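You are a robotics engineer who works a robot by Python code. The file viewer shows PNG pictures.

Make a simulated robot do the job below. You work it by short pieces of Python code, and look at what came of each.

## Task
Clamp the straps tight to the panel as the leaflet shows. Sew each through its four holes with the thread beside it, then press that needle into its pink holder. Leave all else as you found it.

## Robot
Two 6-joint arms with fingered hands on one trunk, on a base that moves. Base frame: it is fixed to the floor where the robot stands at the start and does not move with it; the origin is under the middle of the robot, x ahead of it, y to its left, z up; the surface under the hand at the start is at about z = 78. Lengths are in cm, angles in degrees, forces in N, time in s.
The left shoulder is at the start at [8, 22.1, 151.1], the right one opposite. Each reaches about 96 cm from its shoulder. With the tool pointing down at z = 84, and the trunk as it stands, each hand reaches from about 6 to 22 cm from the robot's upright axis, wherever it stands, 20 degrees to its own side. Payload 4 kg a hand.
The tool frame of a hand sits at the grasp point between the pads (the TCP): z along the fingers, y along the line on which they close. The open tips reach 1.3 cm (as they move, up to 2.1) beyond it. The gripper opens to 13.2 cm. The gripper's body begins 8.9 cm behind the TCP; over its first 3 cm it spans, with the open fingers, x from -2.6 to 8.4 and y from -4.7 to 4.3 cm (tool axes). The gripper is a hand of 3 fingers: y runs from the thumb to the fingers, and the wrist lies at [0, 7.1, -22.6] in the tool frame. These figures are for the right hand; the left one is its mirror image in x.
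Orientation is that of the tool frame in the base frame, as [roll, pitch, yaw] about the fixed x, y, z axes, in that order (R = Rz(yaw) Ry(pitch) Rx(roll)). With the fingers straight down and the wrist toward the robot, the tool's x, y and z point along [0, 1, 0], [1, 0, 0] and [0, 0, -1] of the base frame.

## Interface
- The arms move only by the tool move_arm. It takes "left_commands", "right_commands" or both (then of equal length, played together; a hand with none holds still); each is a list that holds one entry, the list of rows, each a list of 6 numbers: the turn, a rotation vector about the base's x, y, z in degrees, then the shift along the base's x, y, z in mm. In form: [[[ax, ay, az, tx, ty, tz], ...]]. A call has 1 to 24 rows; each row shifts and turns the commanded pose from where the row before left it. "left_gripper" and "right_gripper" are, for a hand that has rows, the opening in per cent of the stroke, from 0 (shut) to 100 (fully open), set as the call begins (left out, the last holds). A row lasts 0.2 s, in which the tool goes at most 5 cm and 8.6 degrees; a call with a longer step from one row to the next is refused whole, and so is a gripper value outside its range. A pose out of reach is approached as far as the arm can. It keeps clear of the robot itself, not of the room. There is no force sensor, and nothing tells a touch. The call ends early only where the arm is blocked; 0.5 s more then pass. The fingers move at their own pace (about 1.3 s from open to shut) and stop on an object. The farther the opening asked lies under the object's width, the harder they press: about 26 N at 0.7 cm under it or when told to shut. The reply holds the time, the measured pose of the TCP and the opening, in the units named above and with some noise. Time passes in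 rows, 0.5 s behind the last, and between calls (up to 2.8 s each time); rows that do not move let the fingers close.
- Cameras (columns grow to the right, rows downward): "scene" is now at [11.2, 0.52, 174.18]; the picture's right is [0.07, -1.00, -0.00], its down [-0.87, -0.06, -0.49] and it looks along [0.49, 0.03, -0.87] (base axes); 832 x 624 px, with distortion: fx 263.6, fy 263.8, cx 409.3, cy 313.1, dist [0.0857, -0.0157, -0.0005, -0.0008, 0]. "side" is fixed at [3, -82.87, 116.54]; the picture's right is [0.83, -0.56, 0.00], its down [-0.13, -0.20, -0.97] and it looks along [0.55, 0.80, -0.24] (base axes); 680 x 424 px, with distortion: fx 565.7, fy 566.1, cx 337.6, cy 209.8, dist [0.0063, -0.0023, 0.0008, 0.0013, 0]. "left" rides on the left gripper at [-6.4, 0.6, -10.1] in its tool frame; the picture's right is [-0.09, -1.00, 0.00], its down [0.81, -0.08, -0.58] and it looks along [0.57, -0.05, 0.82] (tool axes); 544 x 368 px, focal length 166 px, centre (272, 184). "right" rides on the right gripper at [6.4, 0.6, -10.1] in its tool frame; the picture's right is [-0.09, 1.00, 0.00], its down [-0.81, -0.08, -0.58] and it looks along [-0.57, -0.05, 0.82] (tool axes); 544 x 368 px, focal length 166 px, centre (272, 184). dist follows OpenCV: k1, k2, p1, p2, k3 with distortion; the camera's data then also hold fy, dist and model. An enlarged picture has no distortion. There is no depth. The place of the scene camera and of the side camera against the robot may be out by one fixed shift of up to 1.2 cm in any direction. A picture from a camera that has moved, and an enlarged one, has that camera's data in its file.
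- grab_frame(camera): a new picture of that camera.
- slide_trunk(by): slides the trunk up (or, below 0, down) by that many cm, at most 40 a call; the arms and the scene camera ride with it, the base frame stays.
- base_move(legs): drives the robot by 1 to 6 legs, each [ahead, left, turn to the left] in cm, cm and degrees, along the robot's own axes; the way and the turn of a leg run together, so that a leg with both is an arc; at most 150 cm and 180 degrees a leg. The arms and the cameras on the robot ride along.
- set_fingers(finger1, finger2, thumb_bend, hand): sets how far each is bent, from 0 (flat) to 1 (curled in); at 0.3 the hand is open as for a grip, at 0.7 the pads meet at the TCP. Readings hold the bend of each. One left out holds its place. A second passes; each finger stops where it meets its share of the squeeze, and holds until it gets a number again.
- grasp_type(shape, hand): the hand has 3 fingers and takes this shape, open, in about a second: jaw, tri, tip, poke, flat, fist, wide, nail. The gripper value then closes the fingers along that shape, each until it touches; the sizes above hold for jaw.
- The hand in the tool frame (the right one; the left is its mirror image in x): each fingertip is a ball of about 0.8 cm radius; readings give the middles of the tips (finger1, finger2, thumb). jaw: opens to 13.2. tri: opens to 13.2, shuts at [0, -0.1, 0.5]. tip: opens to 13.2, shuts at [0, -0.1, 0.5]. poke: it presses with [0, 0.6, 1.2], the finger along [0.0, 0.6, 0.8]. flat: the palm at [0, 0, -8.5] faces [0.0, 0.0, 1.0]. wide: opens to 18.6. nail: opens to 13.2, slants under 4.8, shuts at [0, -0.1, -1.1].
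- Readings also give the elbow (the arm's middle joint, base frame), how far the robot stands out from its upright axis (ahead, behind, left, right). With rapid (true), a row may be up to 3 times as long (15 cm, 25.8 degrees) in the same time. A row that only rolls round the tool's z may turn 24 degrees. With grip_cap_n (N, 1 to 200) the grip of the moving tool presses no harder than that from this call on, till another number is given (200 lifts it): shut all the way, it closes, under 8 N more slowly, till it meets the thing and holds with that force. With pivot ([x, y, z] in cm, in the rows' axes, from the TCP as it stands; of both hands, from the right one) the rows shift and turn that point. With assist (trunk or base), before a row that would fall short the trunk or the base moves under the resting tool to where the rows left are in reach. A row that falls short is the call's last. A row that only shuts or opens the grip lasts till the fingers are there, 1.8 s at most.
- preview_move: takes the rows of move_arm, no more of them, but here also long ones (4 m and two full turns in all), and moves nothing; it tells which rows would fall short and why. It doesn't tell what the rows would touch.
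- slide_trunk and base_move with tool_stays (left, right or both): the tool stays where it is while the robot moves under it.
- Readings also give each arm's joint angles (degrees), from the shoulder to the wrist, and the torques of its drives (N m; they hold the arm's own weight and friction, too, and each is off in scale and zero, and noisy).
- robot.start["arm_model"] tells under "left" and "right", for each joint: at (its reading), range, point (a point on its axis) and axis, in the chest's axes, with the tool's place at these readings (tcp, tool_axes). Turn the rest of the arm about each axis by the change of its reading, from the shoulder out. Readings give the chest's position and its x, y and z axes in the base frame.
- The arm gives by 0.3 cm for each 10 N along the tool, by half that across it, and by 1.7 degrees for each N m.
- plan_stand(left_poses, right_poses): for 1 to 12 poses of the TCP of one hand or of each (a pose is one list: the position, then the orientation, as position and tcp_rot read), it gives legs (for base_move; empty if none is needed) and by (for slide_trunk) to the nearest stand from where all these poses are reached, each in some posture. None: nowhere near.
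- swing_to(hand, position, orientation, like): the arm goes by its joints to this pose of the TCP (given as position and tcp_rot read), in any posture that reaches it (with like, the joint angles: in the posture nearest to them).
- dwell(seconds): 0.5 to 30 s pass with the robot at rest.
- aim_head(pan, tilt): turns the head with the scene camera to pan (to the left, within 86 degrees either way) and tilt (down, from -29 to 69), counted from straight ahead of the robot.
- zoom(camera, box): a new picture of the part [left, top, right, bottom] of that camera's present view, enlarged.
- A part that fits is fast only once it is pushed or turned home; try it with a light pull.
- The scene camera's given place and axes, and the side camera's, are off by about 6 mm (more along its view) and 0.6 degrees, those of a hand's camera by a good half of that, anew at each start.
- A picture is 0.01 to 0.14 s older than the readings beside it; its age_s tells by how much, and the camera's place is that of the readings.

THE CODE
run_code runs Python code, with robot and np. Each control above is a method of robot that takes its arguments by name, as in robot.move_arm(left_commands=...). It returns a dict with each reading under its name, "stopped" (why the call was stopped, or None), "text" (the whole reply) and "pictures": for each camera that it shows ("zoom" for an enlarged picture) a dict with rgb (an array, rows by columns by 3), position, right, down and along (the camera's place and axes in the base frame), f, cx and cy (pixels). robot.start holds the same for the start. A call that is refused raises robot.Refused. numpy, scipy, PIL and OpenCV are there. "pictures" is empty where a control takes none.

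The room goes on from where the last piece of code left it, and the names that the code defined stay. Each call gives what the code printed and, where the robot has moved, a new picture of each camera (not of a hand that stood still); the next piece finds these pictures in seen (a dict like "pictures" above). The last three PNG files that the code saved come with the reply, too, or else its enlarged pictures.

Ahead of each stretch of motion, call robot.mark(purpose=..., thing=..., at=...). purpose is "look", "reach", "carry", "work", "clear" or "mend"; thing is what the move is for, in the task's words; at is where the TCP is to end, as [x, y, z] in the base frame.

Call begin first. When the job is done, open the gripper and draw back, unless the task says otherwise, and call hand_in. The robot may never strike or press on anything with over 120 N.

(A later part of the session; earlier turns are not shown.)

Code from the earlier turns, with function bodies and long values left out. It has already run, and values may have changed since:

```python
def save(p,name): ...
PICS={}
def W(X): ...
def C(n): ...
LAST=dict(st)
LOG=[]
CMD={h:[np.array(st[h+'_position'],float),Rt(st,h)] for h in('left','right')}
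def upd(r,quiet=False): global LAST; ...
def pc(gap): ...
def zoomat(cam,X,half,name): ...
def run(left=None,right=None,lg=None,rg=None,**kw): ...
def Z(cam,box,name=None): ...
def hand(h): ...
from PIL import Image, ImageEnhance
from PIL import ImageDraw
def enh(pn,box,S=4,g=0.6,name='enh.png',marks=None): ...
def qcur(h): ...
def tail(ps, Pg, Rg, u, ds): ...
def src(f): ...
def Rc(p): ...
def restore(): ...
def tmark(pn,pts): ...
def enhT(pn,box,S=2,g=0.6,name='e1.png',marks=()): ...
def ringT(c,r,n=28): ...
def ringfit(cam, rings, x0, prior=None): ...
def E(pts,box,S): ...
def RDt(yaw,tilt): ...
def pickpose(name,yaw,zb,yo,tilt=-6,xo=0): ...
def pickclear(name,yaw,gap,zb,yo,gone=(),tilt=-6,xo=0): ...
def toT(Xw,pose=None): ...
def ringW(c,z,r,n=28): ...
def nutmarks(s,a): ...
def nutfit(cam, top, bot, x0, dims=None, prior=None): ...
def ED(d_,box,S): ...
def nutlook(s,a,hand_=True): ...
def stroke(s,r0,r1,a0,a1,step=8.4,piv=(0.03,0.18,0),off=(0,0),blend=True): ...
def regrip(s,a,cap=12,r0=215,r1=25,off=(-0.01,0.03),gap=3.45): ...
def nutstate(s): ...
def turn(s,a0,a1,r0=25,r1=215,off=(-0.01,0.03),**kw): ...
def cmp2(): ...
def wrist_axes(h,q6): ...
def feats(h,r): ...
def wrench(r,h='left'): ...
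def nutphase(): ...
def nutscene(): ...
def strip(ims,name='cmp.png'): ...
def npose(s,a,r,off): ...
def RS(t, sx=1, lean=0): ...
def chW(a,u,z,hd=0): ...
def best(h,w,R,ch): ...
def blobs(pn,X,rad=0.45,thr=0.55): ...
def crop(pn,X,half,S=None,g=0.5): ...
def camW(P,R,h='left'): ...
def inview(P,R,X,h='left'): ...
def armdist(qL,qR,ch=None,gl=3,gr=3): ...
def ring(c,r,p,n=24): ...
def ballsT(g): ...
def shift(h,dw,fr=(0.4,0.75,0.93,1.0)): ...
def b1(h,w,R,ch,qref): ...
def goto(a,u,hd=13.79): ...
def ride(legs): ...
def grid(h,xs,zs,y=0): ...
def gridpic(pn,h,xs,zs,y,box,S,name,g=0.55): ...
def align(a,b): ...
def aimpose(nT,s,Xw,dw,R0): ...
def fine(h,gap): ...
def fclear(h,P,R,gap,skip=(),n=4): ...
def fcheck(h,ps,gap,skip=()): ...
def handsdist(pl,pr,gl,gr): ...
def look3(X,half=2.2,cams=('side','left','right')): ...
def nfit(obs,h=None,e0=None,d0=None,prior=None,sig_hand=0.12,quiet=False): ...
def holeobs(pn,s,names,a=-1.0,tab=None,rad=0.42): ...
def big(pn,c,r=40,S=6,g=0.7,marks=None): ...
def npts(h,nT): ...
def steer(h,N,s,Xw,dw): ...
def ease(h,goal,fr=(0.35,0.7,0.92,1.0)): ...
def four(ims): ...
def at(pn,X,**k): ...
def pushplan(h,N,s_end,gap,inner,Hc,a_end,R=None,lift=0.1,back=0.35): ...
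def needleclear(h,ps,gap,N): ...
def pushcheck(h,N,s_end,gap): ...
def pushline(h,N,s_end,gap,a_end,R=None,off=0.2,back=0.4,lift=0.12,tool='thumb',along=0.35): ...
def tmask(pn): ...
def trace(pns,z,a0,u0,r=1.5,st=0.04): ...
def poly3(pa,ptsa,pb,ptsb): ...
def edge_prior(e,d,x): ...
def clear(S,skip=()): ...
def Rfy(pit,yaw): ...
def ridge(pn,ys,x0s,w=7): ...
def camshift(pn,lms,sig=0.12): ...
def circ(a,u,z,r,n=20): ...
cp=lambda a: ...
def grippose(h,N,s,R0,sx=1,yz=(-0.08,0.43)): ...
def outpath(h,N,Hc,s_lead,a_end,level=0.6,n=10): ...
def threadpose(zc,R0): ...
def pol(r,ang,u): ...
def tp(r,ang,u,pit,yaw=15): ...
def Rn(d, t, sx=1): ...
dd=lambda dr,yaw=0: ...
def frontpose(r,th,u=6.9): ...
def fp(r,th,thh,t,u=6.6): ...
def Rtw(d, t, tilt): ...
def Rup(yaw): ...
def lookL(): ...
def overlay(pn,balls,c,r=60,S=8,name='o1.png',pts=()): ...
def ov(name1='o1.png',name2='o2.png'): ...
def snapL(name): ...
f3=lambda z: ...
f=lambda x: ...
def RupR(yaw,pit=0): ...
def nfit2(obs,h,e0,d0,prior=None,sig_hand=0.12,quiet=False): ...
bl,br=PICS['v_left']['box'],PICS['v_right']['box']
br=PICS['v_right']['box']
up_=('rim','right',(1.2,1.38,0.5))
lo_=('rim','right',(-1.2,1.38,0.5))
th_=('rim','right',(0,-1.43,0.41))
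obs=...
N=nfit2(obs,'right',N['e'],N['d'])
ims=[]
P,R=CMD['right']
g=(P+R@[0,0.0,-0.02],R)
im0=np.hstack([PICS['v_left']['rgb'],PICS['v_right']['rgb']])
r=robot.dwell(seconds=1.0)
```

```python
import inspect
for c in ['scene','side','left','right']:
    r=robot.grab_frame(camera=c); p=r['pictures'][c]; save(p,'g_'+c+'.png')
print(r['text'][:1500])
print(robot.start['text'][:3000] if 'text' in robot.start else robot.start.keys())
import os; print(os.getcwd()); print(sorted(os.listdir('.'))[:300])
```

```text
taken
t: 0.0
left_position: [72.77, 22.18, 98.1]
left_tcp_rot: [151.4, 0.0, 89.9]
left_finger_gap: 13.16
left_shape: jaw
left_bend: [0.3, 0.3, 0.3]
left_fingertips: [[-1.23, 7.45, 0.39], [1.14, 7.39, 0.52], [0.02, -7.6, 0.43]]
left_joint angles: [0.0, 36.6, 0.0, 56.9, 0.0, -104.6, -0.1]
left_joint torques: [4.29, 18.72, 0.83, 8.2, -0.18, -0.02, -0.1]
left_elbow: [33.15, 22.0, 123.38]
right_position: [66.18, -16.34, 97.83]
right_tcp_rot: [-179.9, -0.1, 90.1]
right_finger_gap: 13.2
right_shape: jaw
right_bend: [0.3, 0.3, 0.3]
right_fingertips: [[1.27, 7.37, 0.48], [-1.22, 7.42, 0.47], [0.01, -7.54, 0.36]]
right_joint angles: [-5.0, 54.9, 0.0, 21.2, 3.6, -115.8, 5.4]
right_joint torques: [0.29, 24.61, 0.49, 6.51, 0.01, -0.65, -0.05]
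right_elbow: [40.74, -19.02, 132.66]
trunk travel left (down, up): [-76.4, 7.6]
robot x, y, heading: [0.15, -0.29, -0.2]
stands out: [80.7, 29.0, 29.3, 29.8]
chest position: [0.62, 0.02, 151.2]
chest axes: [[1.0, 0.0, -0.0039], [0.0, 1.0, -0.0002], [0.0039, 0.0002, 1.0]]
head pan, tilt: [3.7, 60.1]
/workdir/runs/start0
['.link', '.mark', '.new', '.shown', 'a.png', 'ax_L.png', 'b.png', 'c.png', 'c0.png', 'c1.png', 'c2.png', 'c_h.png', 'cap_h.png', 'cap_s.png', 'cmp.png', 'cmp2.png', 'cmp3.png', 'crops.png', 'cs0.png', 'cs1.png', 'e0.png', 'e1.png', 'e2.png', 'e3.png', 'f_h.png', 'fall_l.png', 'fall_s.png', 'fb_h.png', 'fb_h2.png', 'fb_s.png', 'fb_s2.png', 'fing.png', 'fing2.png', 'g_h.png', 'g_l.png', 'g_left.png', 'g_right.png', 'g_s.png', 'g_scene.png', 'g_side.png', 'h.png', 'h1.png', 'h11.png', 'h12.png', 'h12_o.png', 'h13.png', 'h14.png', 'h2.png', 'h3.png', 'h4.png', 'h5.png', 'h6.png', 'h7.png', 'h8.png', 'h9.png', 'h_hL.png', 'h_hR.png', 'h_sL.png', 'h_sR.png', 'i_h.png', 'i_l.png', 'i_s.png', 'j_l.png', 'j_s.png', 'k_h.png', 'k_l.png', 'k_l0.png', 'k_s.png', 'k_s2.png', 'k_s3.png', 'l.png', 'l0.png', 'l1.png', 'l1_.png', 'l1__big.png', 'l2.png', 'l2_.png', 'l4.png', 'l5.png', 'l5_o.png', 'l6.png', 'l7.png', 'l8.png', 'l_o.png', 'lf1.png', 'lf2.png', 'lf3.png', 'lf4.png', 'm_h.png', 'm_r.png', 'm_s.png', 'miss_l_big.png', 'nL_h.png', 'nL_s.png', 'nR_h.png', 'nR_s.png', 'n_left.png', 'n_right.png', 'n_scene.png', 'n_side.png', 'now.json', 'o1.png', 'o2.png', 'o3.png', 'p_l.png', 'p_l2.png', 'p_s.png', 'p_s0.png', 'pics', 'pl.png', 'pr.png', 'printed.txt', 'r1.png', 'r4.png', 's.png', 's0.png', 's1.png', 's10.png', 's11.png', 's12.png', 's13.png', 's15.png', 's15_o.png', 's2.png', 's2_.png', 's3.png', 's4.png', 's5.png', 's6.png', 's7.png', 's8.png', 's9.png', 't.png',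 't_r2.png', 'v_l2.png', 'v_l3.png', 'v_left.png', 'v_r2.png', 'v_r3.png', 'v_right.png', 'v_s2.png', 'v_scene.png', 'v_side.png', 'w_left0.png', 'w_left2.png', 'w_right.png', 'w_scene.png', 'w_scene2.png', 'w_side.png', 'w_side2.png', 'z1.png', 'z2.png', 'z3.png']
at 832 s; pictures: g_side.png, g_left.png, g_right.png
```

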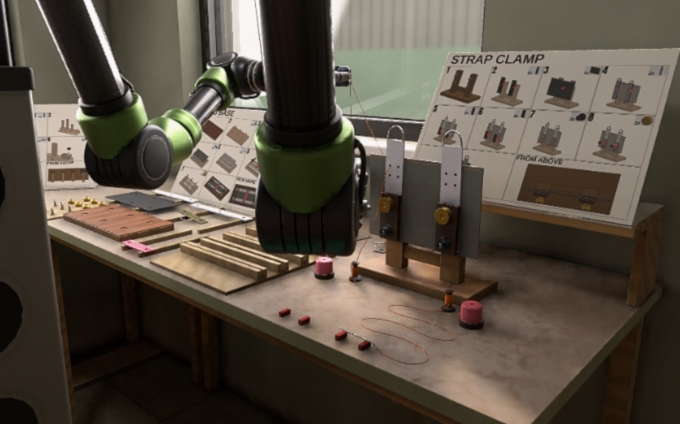

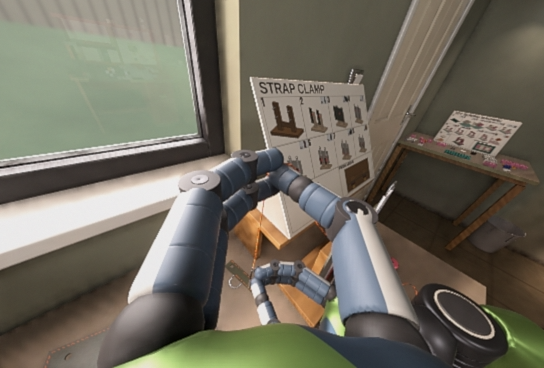

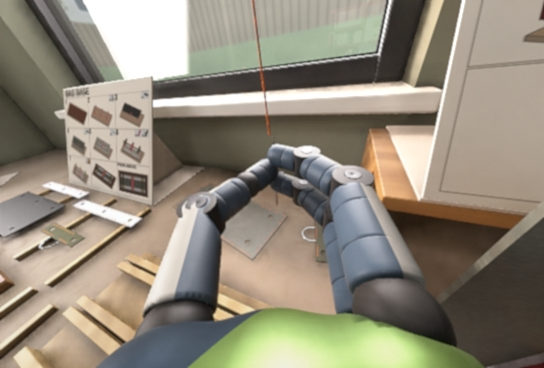

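View /workdir/runs/start0/g_scene.png

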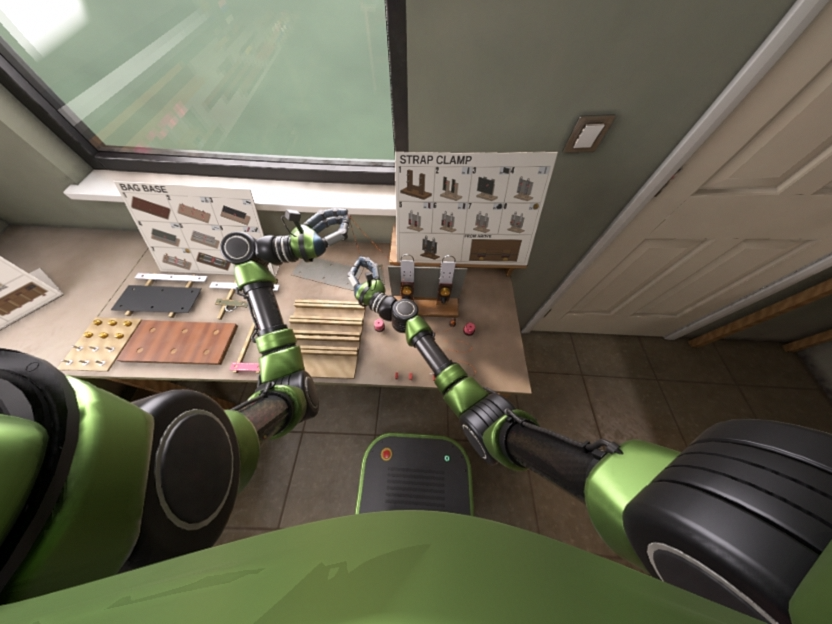

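```python
print(bl,br)
Z('left',bl,'v_left'); Z('right',br,'v_right')
print(LAST['text'])
```

```text
[np.float64(210.06293850915625), np.float64(248.6985445472056), np.float64(300.72960517582294), np.float64(310.03187788053896)] [np.float64(180.27800172409303), np.float64(116.80258809535485), np.float64(367.40468665477346), np.float64(243.38828672493275)]
t: 827.3
left_position: [68.21, 11.55, 114.7]
left_tcp_rot: [-112.3, 89.9, -138.7]
left_finger_gap: 0.01
left_shape: jaw
left_bend: [0.72, 0.72, 0.72]
left_fingertips: [[-1.17, 0.3, 0.45], [1.25, 0.16, 0.47], [0.05, -0.37, 0.16]]
left_joint angles: [23.5, 16.9, 0.0, 99.8, 96.2, -102.1, 27.3]
left_joint torques: [4.49, 12.83, 0.63, 7.69, 0.7, 0.48, -0.27]
left_elbow: [25.34, 8.35, 103.21]
right_position: [69.15, 11.28, 96.96]
right_tcp_rot: [-84.2, -89.0, -60.1]
right_finger_gap: 0.01
right_shape: jaw
right_bend: [0.72, 0.72, 0.7]
right_fingertips: [[1.18, 0.48, 0.43], [-1.29, 0.28, 0.42], [-0.05, -0.5, 0.33]]
right_joint angles: [-35.6, 14.4, 0.0, 72.7, 97.5, -26.6, -7.4]
right_joint torques: [0.38, 15.71, 0.59, 8.33, 0.29, -0.27, -0.22]
right_elbow: [32.53, -33.56, 102.39]
trunk travel left (down, up): [-63.1, 20.9]
robot x, y, heading: [11.31, -24.04, 13.6]
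stands out: [66.3, 29.0, 45.7, 31.9]
chest position: [11.32, -23.64, 137.74]
chest axes: [[0.9714, 0.2374, -0.0024], [-0.2374, 0.9714, -0.0011], [0.0021, 0.0016, 1.0]]
head pan, tilt: [3.7, 60.1]
at 835 s; pictures: v_left.png, v_right.png
```

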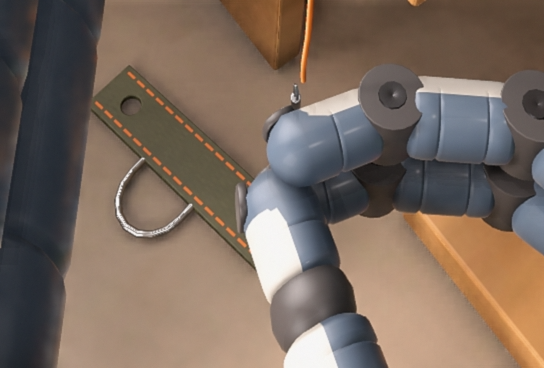

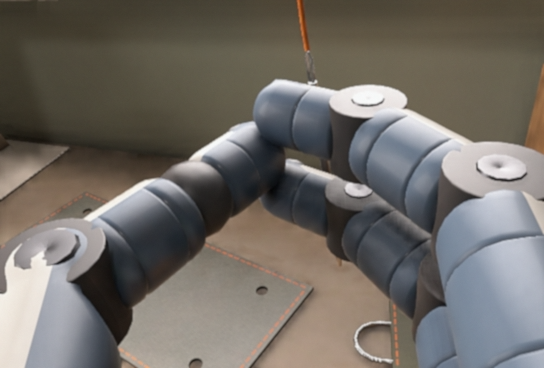

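```python
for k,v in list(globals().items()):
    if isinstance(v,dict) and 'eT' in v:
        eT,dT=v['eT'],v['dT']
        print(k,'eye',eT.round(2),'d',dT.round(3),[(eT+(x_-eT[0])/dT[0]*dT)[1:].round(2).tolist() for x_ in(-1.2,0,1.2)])
for i,l in enumerate(LOG):
    if l['t']>480:
        s=''
        for h in('left','right'):
            f=np.array(l[h+'_fingertips']); 
            s+=' | %s %s b%s f1(%.2f,%.2f) f2(%.2f,%.2f) th(%.2f,%.2f) D%.2f'%(h[0],l[h+'_shape'][:3],l[h+'_bend'],f[0,1],f[0,2],f[1,1],f[1,2],f[2,1],f[2,2],(f[0,1]+f[1,1])/2-f[2,1])
        print(i,l['t'],s)
```

```text
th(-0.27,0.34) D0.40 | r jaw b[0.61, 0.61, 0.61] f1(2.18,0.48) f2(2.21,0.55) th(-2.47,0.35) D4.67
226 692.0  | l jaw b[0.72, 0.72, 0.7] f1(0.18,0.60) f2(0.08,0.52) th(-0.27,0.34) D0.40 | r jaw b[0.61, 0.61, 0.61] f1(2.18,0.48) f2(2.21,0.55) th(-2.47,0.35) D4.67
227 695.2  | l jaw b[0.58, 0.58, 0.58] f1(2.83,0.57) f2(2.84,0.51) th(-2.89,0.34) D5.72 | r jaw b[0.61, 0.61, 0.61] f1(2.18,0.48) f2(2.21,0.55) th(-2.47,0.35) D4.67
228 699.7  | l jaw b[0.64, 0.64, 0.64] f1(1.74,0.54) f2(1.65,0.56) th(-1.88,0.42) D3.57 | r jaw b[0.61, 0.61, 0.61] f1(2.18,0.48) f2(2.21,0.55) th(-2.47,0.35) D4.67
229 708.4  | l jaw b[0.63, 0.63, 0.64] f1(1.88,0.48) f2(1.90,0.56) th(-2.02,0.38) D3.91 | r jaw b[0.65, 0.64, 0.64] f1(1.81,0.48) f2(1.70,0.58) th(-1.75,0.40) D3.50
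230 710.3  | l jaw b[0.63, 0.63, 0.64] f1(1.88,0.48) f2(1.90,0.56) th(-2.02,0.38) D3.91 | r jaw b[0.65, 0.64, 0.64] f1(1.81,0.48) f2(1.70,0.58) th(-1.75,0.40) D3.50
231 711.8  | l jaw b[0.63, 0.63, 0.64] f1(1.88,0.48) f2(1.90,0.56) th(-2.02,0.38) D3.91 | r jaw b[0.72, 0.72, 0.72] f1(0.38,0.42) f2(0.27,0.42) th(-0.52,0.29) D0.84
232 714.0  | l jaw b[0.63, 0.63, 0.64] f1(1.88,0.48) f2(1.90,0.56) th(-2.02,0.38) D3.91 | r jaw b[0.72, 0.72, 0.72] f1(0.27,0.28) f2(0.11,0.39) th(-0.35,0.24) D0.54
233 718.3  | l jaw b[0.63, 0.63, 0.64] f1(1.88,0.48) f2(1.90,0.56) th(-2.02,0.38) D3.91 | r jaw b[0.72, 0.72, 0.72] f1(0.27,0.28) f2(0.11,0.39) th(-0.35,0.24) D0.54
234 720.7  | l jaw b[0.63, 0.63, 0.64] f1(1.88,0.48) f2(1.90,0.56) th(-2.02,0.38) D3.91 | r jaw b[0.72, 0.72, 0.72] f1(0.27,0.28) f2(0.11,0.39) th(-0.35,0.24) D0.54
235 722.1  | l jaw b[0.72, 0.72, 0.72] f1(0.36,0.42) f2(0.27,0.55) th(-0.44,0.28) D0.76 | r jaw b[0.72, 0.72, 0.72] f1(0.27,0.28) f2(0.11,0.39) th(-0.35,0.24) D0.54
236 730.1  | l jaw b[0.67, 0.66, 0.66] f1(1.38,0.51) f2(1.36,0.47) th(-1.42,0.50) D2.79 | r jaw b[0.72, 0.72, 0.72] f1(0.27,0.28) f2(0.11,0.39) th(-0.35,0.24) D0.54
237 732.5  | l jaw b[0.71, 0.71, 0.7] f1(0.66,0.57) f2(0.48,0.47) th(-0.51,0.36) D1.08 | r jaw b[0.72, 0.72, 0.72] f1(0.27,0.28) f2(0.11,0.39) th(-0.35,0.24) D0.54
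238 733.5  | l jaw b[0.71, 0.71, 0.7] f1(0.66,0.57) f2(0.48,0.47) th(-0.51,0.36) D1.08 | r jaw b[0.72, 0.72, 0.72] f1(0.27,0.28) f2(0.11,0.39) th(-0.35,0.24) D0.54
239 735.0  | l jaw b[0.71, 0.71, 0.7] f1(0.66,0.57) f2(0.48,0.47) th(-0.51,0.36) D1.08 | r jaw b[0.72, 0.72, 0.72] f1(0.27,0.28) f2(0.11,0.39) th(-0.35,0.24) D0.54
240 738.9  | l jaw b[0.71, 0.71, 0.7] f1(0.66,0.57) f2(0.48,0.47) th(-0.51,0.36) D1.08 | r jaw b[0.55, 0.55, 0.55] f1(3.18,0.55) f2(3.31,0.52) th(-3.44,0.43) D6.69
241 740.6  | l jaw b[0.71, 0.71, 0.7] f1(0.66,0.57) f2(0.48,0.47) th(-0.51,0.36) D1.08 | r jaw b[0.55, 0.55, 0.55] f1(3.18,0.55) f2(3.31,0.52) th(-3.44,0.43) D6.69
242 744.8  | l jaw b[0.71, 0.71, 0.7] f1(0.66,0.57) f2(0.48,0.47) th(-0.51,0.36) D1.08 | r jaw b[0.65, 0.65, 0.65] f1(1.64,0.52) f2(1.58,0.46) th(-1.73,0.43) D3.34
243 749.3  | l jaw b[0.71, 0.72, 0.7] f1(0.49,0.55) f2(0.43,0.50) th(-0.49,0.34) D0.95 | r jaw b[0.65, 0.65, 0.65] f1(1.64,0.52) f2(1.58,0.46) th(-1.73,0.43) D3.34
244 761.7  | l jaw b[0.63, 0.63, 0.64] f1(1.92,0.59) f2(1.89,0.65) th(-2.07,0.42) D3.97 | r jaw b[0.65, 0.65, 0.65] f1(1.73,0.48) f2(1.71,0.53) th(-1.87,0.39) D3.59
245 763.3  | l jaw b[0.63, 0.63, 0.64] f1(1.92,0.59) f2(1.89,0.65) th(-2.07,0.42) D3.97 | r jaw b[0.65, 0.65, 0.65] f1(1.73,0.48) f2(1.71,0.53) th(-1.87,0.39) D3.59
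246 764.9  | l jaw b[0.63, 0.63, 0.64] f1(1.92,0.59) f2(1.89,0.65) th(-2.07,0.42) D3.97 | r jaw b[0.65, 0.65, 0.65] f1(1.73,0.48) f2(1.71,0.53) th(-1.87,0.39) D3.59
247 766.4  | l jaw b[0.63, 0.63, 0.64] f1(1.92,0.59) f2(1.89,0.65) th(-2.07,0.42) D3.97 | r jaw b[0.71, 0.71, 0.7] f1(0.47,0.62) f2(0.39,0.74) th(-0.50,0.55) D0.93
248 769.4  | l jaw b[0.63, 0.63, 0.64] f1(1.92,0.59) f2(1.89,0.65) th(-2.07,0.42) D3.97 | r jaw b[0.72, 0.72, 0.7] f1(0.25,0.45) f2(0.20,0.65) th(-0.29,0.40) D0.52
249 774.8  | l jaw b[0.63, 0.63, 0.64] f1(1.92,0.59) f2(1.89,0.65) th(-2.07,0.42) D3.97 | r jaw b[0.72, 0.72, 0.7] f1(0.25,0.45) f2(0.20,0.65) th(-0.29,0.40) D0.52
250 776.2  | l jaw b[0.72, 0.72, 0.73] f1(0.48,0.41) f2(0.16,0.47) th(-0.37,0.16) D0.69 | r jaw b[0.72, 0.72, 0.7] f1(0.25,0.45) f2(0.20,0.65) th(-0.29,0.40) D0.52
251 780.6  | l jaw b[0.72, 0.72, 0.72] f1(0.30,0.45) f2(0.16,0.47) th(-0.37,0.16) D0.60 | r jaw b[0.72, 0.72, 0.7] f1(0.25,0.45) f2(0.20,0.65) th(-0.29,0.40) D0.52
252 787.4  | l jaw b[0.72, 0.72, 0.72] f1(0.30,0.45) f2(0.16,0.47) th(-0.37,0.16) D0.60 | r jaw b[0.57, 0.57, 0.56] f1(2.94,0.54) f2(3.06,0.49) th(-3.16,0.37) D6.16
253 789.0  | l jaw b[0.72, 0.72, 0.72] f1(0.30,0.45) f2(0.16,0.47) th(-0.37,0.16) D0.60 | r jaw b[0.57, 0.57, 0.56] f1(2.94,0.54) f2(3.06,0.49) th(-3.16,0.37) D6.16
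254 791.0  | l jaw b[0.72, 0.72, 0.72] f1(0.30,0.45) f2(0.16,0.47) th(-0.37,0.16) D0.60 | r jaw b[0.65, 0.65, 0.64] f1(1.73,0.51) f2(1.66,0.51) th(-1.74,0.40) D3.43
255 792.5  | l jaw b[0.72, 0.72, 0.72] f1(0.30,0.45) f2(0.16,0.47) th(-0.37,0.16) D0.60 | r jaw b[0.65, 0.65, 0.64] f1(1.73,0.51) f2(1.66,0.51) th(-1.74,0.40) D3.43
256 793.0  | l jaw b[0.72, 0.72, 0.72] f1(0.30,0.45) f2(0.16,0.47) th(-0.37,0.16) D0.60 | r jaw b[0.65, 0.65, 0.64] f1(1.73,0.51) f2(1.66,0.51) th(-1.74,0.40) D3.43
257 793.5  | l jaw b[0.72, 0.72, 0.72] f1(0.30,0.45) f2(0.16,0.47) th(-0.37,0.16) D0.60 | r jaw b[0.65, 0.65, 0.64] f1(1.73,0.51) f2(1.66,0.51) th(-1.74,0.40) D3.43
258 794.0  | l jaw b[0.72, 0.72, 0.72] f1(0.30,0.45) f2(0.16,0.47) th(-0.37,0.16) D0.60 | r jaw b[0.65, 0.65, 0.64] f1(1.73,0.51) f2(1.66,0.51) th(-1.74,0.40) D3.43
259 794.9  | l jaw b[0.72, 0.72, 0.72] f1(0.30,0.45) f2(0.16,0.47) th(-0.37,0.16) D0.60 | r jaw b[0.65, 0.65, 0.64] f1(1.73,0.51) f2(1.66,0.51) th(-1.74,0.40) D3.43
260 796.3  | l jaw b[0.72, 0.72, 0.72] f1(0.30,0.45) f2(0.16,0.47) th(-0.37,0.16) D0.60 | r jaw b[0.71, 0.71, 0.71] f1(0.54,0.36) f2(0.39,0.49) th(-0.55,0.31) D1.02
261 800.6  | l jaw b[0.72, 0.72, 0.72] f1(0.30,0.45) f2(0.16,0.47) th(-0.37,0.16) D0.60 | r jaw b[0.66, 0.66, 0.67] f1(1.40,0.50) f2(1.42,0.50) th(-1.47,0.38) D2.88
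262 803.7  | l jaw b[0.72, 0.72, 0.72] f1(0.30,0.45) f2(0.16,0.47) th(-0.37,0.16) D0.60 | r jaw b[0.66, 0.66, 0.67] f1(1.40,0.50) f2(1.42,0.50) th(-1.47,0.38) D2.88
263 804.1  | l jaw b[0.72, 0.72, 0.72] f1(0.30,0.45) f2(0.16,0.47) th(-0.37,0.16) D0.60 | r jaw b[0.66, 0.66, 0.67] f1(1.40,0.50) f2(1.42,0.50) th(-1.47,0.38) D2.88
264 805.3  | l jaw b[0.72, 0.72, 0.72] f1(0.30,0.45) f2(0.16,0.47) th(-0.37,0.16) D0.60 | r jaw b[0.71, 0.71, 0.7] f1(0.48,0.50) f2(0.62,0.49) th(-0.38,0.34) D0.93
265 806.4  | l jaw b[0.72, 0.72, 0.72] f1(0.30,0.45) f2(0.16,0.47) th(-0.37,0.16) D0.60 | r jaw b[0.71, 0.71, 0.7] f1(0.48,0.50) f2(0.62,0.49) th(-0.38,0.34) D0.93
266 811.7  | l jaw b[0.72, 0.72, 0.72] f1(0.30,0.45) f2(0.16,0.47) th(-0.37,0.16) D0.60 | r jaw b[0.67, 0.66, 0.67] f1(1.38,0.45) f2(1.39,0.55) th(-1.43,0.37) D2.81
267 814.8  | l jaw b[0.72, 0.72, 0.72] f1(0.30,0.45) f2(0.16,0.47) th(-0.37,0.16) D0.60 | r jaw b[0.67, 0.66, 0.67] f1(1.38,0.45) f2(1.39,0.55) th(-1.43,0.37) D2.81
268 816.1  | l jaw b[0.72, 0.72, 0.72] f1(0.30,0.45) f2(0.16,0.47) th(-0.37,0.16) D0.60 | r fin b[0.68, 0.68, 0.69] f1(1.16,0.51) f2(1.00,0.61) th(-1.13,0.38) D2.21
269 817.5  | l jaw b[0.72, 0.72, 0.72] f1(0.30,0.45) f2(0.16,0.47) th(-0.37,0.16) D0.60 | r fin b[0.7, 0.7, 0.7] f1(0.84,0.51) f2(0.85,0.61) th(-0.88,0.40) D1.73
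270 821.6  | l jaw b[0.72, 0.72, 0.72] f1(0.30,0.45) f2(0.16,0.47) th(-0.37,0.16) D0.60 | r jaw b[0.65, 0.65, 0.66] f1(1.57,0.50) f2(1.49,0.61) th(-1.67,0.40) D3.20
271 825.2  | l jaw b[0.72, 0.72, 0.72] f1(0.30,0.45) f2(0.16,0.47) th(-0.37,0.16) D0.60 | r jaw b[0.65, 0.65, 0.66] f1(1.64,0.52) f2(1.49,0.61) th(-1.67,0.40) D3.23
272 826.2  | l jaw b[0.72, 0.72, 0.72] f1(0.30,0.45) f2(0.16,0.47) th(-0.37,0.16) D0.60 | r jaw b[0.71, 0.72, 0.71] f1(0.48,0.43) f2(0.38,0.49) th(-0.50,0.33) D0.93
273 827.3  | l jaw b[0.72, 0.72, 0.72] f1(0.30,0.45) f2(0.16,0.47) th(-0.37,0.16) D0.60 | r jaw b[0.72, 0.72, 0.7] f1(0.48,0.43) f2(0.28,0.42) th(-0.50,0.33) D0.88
at 835 s; pictures: none, as the robot has not moved
```

```python
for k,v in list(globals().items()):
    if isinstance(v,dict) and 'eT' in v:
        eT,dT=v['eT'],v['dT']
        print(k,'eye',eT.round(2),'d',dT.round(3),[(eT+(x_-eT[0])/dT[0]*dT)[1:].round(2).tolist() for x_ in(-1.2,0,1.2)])
prev={}
for i,l in enumerate(LOG[:226]):
    if i>150:
        for h in('left','right'):
            f=np.array(l[h+'_fingertips']); D=(f[0,1]+f[1,1])/2-f[2,1]
            if D<2.5:
                print(i,l['t'],h[0],l[h+'_shape'][:3],'f1(%.2f,%.2f) f2(%.2f,%.2f) th(%.2f,%.2f) D%.2f'%(f[0,1],f[0,2],f[1,1],f[1,2],f[2,1],f[2,2],D),W(l[h+'_position']).round(1))
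```

```text
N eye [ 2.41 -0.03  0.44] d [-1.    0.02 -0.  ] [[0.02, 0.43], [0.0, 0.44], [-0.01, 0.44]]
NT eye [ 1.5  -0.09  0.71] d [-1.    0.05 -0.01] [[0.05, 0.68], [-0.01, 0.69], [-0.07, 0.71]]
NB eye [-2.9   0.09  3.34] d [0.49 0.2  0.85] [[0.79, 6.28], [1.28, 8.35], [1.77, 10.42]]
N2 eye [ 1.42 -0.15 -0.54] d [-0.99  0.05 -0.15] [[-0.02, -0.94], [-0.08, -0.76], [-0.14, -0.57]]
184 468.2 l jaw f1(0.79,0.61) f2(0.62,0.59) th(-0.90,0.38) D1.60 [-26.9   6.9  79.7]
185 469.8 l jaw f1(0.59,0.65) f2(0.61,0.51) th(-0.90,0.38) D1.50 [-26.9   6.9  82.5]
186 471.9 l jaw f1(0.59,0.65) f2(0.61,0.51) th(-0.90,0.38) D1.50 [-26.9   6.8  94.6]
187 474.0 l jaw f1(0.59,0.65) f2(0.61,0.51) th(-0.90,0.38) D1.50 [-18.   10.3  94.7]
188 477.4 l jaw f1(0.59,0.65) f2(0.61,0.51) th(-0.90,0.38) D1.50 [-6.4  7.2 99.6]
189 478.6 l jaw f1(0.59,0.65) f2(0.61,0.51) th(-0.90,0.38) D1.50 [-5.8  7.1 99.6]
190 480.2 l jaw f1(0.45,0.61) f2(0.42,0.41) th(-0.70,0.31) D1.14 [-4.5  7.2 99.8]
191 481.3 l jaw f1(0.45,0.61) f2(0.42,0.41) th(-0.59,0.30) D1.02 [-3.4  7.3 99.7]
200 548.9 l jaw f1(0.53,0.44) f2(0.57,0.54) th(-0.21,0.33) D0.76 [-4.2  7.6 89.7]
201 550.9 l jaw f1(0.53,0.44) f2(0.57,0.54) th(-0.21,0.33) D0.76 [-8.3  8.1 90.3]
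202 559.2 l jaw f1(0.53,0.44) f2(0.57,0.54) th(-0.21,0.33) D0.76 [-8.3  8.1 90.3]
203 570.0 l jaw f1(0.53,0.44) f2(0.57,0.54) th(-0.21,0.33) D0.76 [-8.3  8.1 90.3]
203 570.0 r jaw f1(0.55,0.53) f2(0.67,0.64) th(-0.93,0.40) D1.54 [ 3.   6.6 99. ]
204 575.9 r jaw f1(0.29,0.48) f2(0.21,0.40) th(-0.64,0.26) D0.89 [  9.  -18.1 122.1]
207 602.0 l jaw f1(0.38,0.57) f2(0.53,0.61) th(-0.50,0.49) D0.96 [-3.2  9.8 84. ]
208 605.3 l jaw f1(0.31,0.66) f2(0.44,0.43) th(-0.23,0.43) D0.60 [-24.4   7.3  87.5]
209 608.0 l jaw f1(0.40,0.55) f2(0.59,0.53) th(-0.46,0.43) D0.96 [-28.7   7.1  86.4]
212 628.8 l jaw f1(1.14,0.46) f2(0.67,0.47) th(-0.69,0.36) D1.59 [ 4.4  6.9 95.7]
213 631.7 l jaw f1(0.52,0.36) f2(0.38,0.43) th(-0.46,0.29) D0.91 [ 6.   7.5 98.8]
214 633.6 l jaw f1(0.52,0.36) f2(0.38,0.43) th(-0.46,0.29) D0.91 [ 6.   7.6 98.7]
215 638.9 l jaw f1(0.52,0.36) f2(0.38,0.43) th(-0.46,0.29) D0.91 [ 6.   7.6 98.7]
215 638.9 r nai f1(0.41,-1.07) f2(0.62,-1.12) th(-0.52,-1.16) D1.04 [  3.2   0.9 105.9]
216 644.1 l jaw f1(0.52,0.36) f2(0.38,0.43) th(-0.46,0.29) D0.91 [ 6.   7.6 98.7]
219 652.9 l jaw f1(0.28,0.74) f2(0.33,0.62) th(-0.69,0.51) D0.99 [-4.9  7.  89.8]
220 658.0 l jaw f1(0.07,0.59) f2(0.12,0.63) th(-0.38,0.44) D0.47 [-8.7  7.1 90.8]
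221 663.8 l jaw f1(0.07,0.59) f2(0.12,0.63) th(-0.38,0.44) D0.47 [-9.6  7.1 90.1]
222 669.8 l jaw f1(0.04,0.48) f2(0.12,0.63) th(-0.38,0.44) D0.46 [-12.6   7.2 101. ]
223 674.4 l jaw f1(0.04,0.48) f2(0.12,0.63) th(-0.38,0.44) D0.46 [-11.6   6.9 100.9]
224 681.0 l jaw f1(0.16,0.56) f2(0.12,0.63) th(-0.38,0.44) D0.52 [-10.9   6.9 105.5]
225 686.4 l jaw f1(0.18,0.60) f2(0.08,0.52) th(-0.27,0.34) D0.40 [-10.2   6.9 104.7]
at 835 s; pictures: none, as the robot has not moved
```

```python
P,R=hand('right')
X=P+R@np.array([0.6,0.3,0.5])
p=zoomat('right',X,2.0,'v_right'); zoomat('left',X,2.0,'v_left')
p2=zoomat('right',P+R@np.array([-2.5,0.3,0.8]),3.0,'v_r2')
ims=[enh(n,[0,0,544,368],2,g=0.7,name='tmp_.png') for n in('v_right','v_left','v_r2')]
os.remove('tmp_.png')
for i,im in enumerate(ims): im.save(f'o{i+1}.png')
print(W(C('v_left')['position']),R.T@(C('v_left')['position']-P), R.T@(C('v_right')['position']-P))
```

```text
[ -4.47  28.5  121.13] [ 24.06 -10.66  -4.43] [  6.36   0.44 -10.33]
at 838 s; pictures: o1.png, o2.png, o3.png
```

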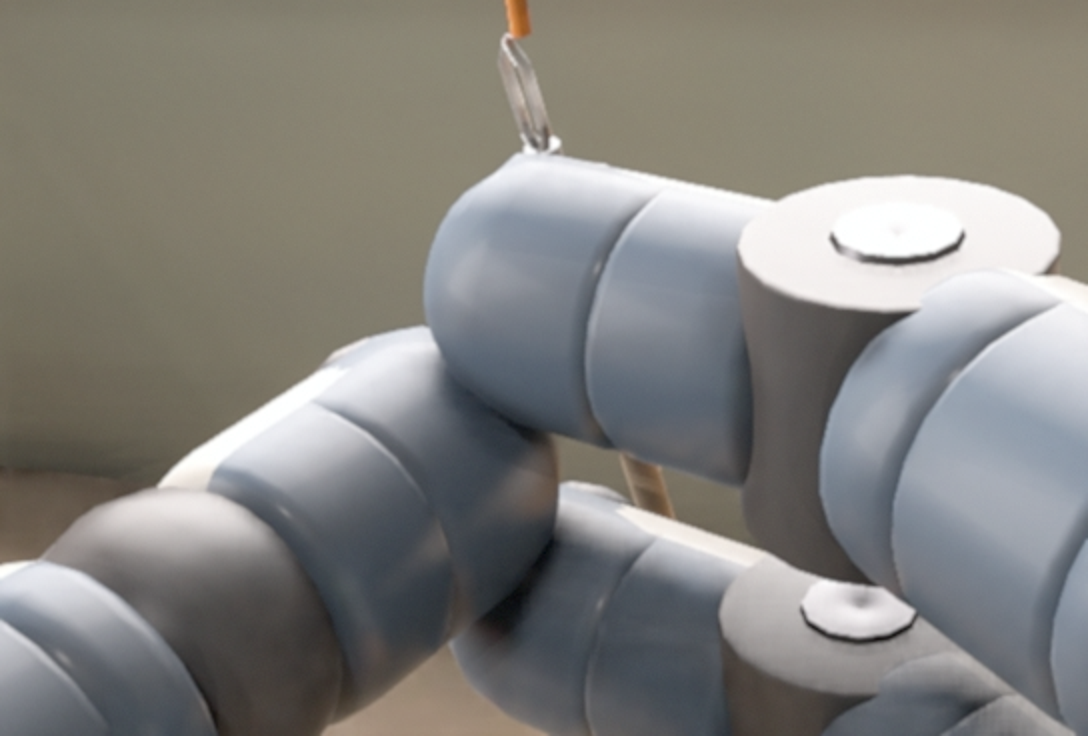

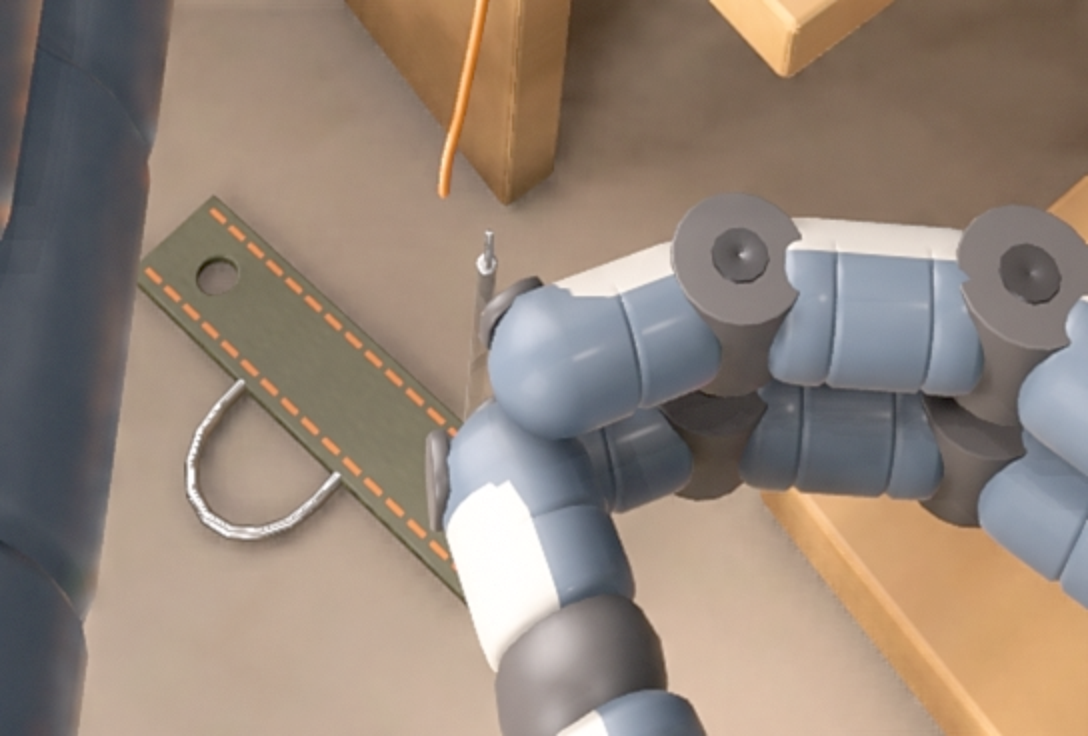

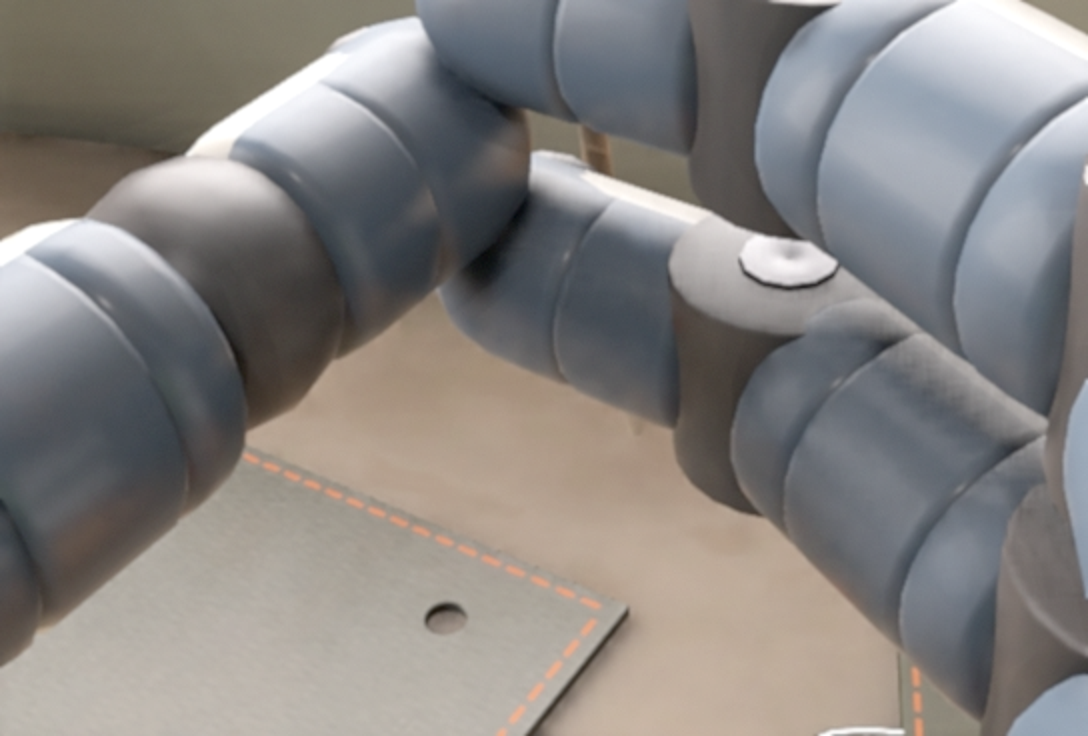

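```python
print([(k,PICS[k].get('key')) for k in PICS])
Image.open('fing.png').save('o1.png'); Image.open('fing2.png').save('o2.png')
for i,l in enumerate(LOG):
    for h in('left','right'):
        if l[h+'_shape'] not in('jaw',):
            f=np.array(l[h+'_fingertips']); print(i,l['t'],h[0],l[h+'_shape'],l[h+'_bend'],f.tolist(),l[h+'_finger_gap'])
```

```text
[('s1', ('left', 241)), ('h1', ('scene', 0)), ('r1', ('right', 0)), ('s2', ('left', 243)), ('s3', ('side', 181)), ('h2', ('scene', 0)), ('s4', ('side', 181)), ('s5', ('side', 181)), ('r2', ('right', 0)), ('s6', ('scene', 181)), ('r3', ('right', 0)), ('l3', ('left', 0)), ('h3', ('scene', 0)), ('s7', ('side', 0)), ('h4', ('scene', 0)), ('s8', ('side', 0)), ('h5', ('scene', 0)), ('r4', ('right', 0)), ('s9', ('side', 0)), ('s10', ('side', 0)), ('h6', ('scene', 0)), ('s11', ('side', 0)), ('h7', ('scene', 0)), ('s12', ('side', 0)), ('l1', ('left', 0)), ('l2', ('left', 0)), ('l4', ('left', 0)), ('h8', ('scene', 0)), ('h9', ('scene', 0)), ('s13', ('side', 0)), ('h10', None), ('s14', None), ('l5', ('left', 2)), ('s15', ('side', 2)), ('h11', ('scene', 2)), ('h12', ('scene', 2)), ('h13', ('scene', 2)), ('h14', ('scene', 2)), ('l6', ('left', 2)), ('l7', ('left', 2)), ('l8', ('left', 2)), ('a', ('left', 4)), ('b', ('side', 4)), ('s', ('side', 82)), ('h', ('scene', 77)), ('l', ('left', 82)), ('s2_', ('side', 67)), ('l0', ('left', 51)), ('fall_h', ('scene', 34)), ('fall_l', ('left', 35)), ('fall_s', ('side', 35)), ('l1_', ('left', 69)), ('tmpA', ('left', 49)), ('l2_', ('left', 54)), ('miss_l', ('left', 66)), ('fb_s', ('side', 66)), ('fb_h', ('scene', 66)), ('pr', ('side', 66)), ('pl', ('side', 66)), ('fb_s2', ('side', 67)), ('fb_h2', ('scene', 67)), ('lb', ('left', 67)), ('s0', ('left', 239)), ('g_s', ('side', 89)), ('g_h', ('scene',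 82)), ('g_l', ('left', 89)), ('c0', ('left', 89)), ('cs0', ('side', 89)), ('c1', ('left', 90)), ('cs1', ('side', 90)), ('i_s', ('side', 93)), ('i_h', ('scene', 96)), ('i_l', ('left', 93)), ('j_s', ('side', 97)), ('j_l', ('left', 96)), ('cap_h', ('scene', 97)), ('cap_s', ('side', 97)), ('lf1', ('side', 97)), ('lf2', ('side', 97)), ('lf3', ('scene', 97)), ('f_h', ('scene', 97)), ('k_s', ('side', 174)), ('k_l', ('left', 181)), ('k_h', ('scene', 173)), ('lf4', ('scene', 102)), ('k_s2', ('side', 102)), ('k_s3', ('side', 102)), ('k_l0', ('left', 126)), ('z1', ('side', 174)), ('z2', ('side', 174)), ('z3', ('scene', 174)), ('nR_s', ('side', 181)), ('nR_h', ('scene', 181)), ('nL_s', ('side', 181)), ('nL_h', ('scene', 181)), ('h_sL', ('side', 181)), ('h_hL', ('scene', 181)), ('h_sR', ('side', 181)), ('h_hR', ('scene', 181)), ('h_lL', ('left', 181)), ('h_lR', ('left', 181)), ('ax_L', ('left', 182)), ('p_l', ('left', 183)), ('p_s', ('side', 186)), ('p_l2', ('left', 186)), ('p_s0', ('side', 184)), ('t_l', ('left', 186)), ('t_h', ('scene', 186)), ('m_s', ('side', 188)), ('m_r', ('right', 188)), ('m_h', ('scene', 188)), ('v_side', ('side', 254)), ('v_left', ('left', 274)), ('v_right', ('right', 274)), ('v_left2', ('left', 202)), ('v_scene', ('scene', 249)), ('w_right', ('right', 197)), ('w_left2', ('left', 205)), ('w_left', ('left', 206)), ('w_side', ('side', 209)), ('w_scene', ('scene', 205)), ('w_side2', ('side', 205)), ('w_scene2', ('scene', 205)), ('c_s', ('side', 199)), ('c_h', ('scene', 198)), ('w_left0', ('left', 208)), ('f_r', ('right', 202)), ('v_r2', ('right', 274)), ('n_side', ('side', 216)), ('n_left', ('left', 216)), ('n_right', ('right', 216)), ('n_scene', ('scene', 216)), ('t_r2', ('right', 225)), ('t_right', ('right', 225)), ('t_side', ('side', 225)), ('v_r3', ('right',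 226)), ('g1_left', ('left', 236)), ('g1_side', ('side', 236)), ('v_l2', ('left', 236)), ('v_s2', ('side', 236)), ('v_l3', ('left', 244))]
77 175.8 l nail [0.31, 0.31, 0.3] [[-1.2, 7.28, 0.43], [1.16, 7.25, 0.57], [-0.05, -7.43, 0.43]] 13.13
78 179.3 l nail [0.59, 0.59, 0.48] [[-1.16, 3.11, -1.1], [1.27, 3.24, -1.07], [0.02, -3.35, -1.12]] 4.84
79 182.6 l nail [0.59, 0.59, 0.48] [[-1.16, 3.11, -1.1], [1.27, 3.24, -1.07], [0.02, -3.35, -1.12]] 4.84
80 184.2 l nail [0.59, 0.59, 0.48] [[-1.16, 3.11, -1.1], [1.27, 3.24, -1.07], [0.02, -3.35, -1.12]] 4.84
81 185.3 l nail [0.63, 0.63, 0.48] [[-1.26, 2.75, -1.08], [1.16, 2.75, -1.09], [0.07, -2.6, -1.35]] 3.69
82 187.3 l nail [0.69, 0.69, 0.49] [[-1.14, 1.93, -1.04], [1.22, 1.88, -1.09], [-0.01, -1.93, -1.17]] 2.08
83 189.3 l nail [0.76, 0.76, 0.62] [[-1.24, 0.47, -1.09], [1.15, 0.57, -1.05], [0.03, -0.3, -1.32]] 0.01
214 633.6 r nail [0.31, 0.31, 0.23] [[1.14, 7.2, 0.6], [-1.2, 7.21, 0.58], [-0.03, -7.43, 0.56]] 13.17
215 638.9 r nail [0.76, 0.75, 0.61] [[1.19, 0.41, -1.07], [-1.18, 0.62, -1.12], [-0.02, -0.52, -1.16]] 0.02
268 816.1 r fingers [0.68, 0.68, 0.69] [[1.21, 1.16, 0.51], [-1.19, 1.0, 0.61], [0.01, -1.13, 0.38]] 0.98
269 817.5 r fingers [0.7, 0.7, 0.7] [[1.19, 0.84, 0.51], [-1.14, 0.85, 0.61], [-0.02, -0.88, 0.4]] 0.58
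at 838 s; pictures: o1.png, o2.png
```

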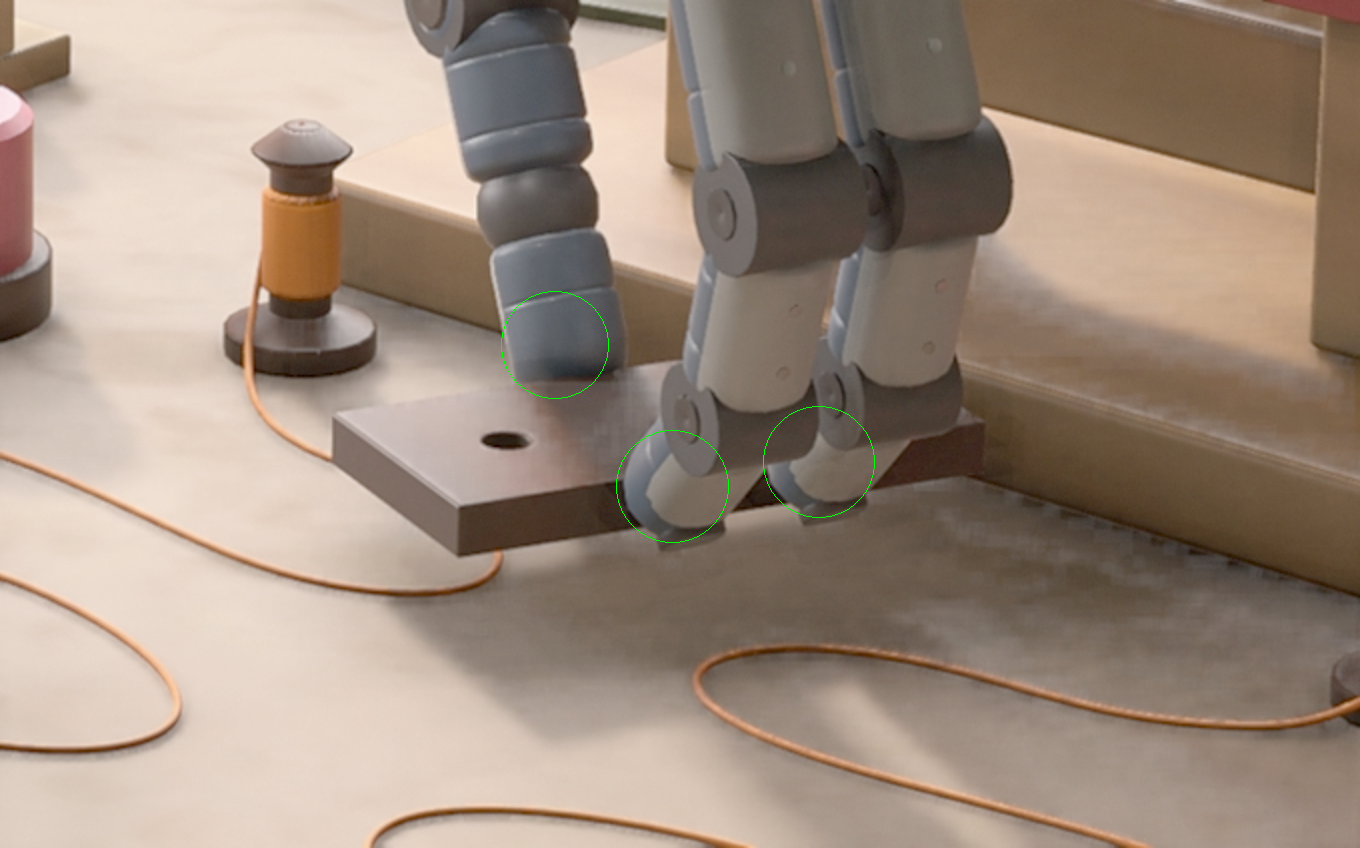

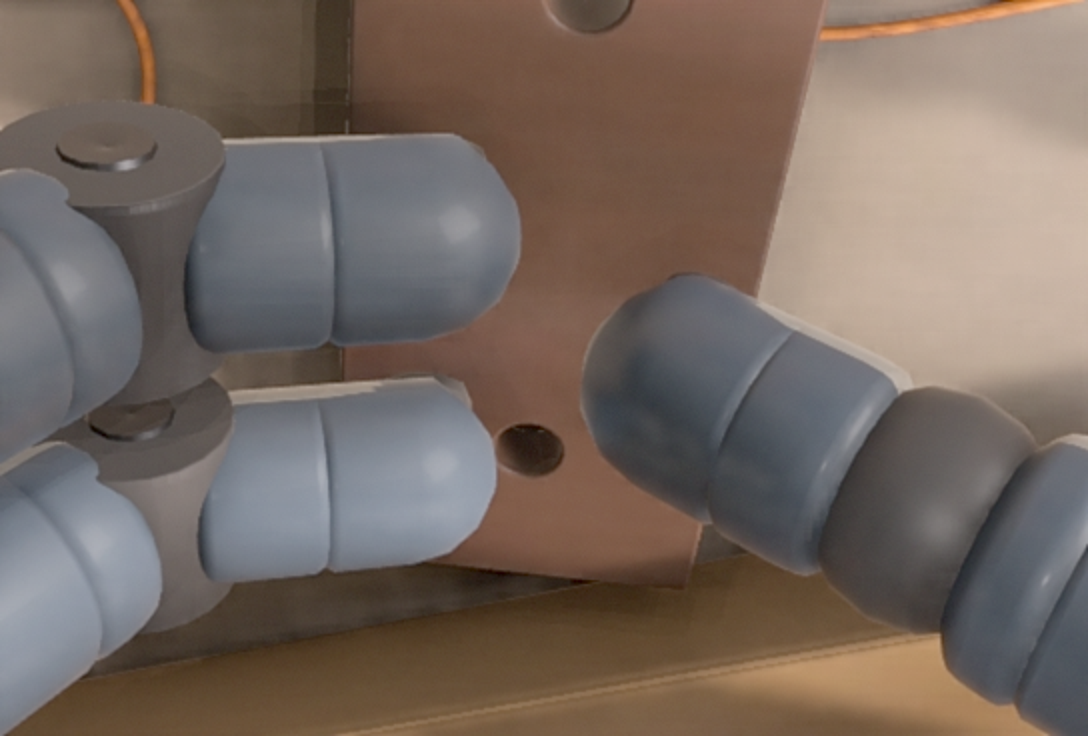

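```python
def sheet(names,out,S=1.0,g=0.75):
    ims=[]
    for n in names:
        a=np.asarray(PICS[n]['rgb']).astype(float)/255; a=(a-a.min())/(np.percentile(a,99.7)-a.min()); im=Image.fromarray((np.clip(a,0,1)**g*255).astype(np.uint8)).resize((680,440)); ImageDraw.Draw(im).text((4,4),n+str(PICS[n].get('key')),fill=(0,255,255)); ims.append(im)
    im=Image.new('RGB',(1360,440*((len(ims)+1)//2)))
    for i,x in enumerate(ims): im.paste(x,((i%2)*680,(i//2)*440))
    im.save(out)
sheet(['nR_s','p_l','p_s','p_l2','t_l','m_s'],'o1.png')
sheet(['g1_left','g1_side','s0','s1','s2','v_side'],'o2.png')
```

```text
at 838 s; pictures: o1.png, o2.png
```

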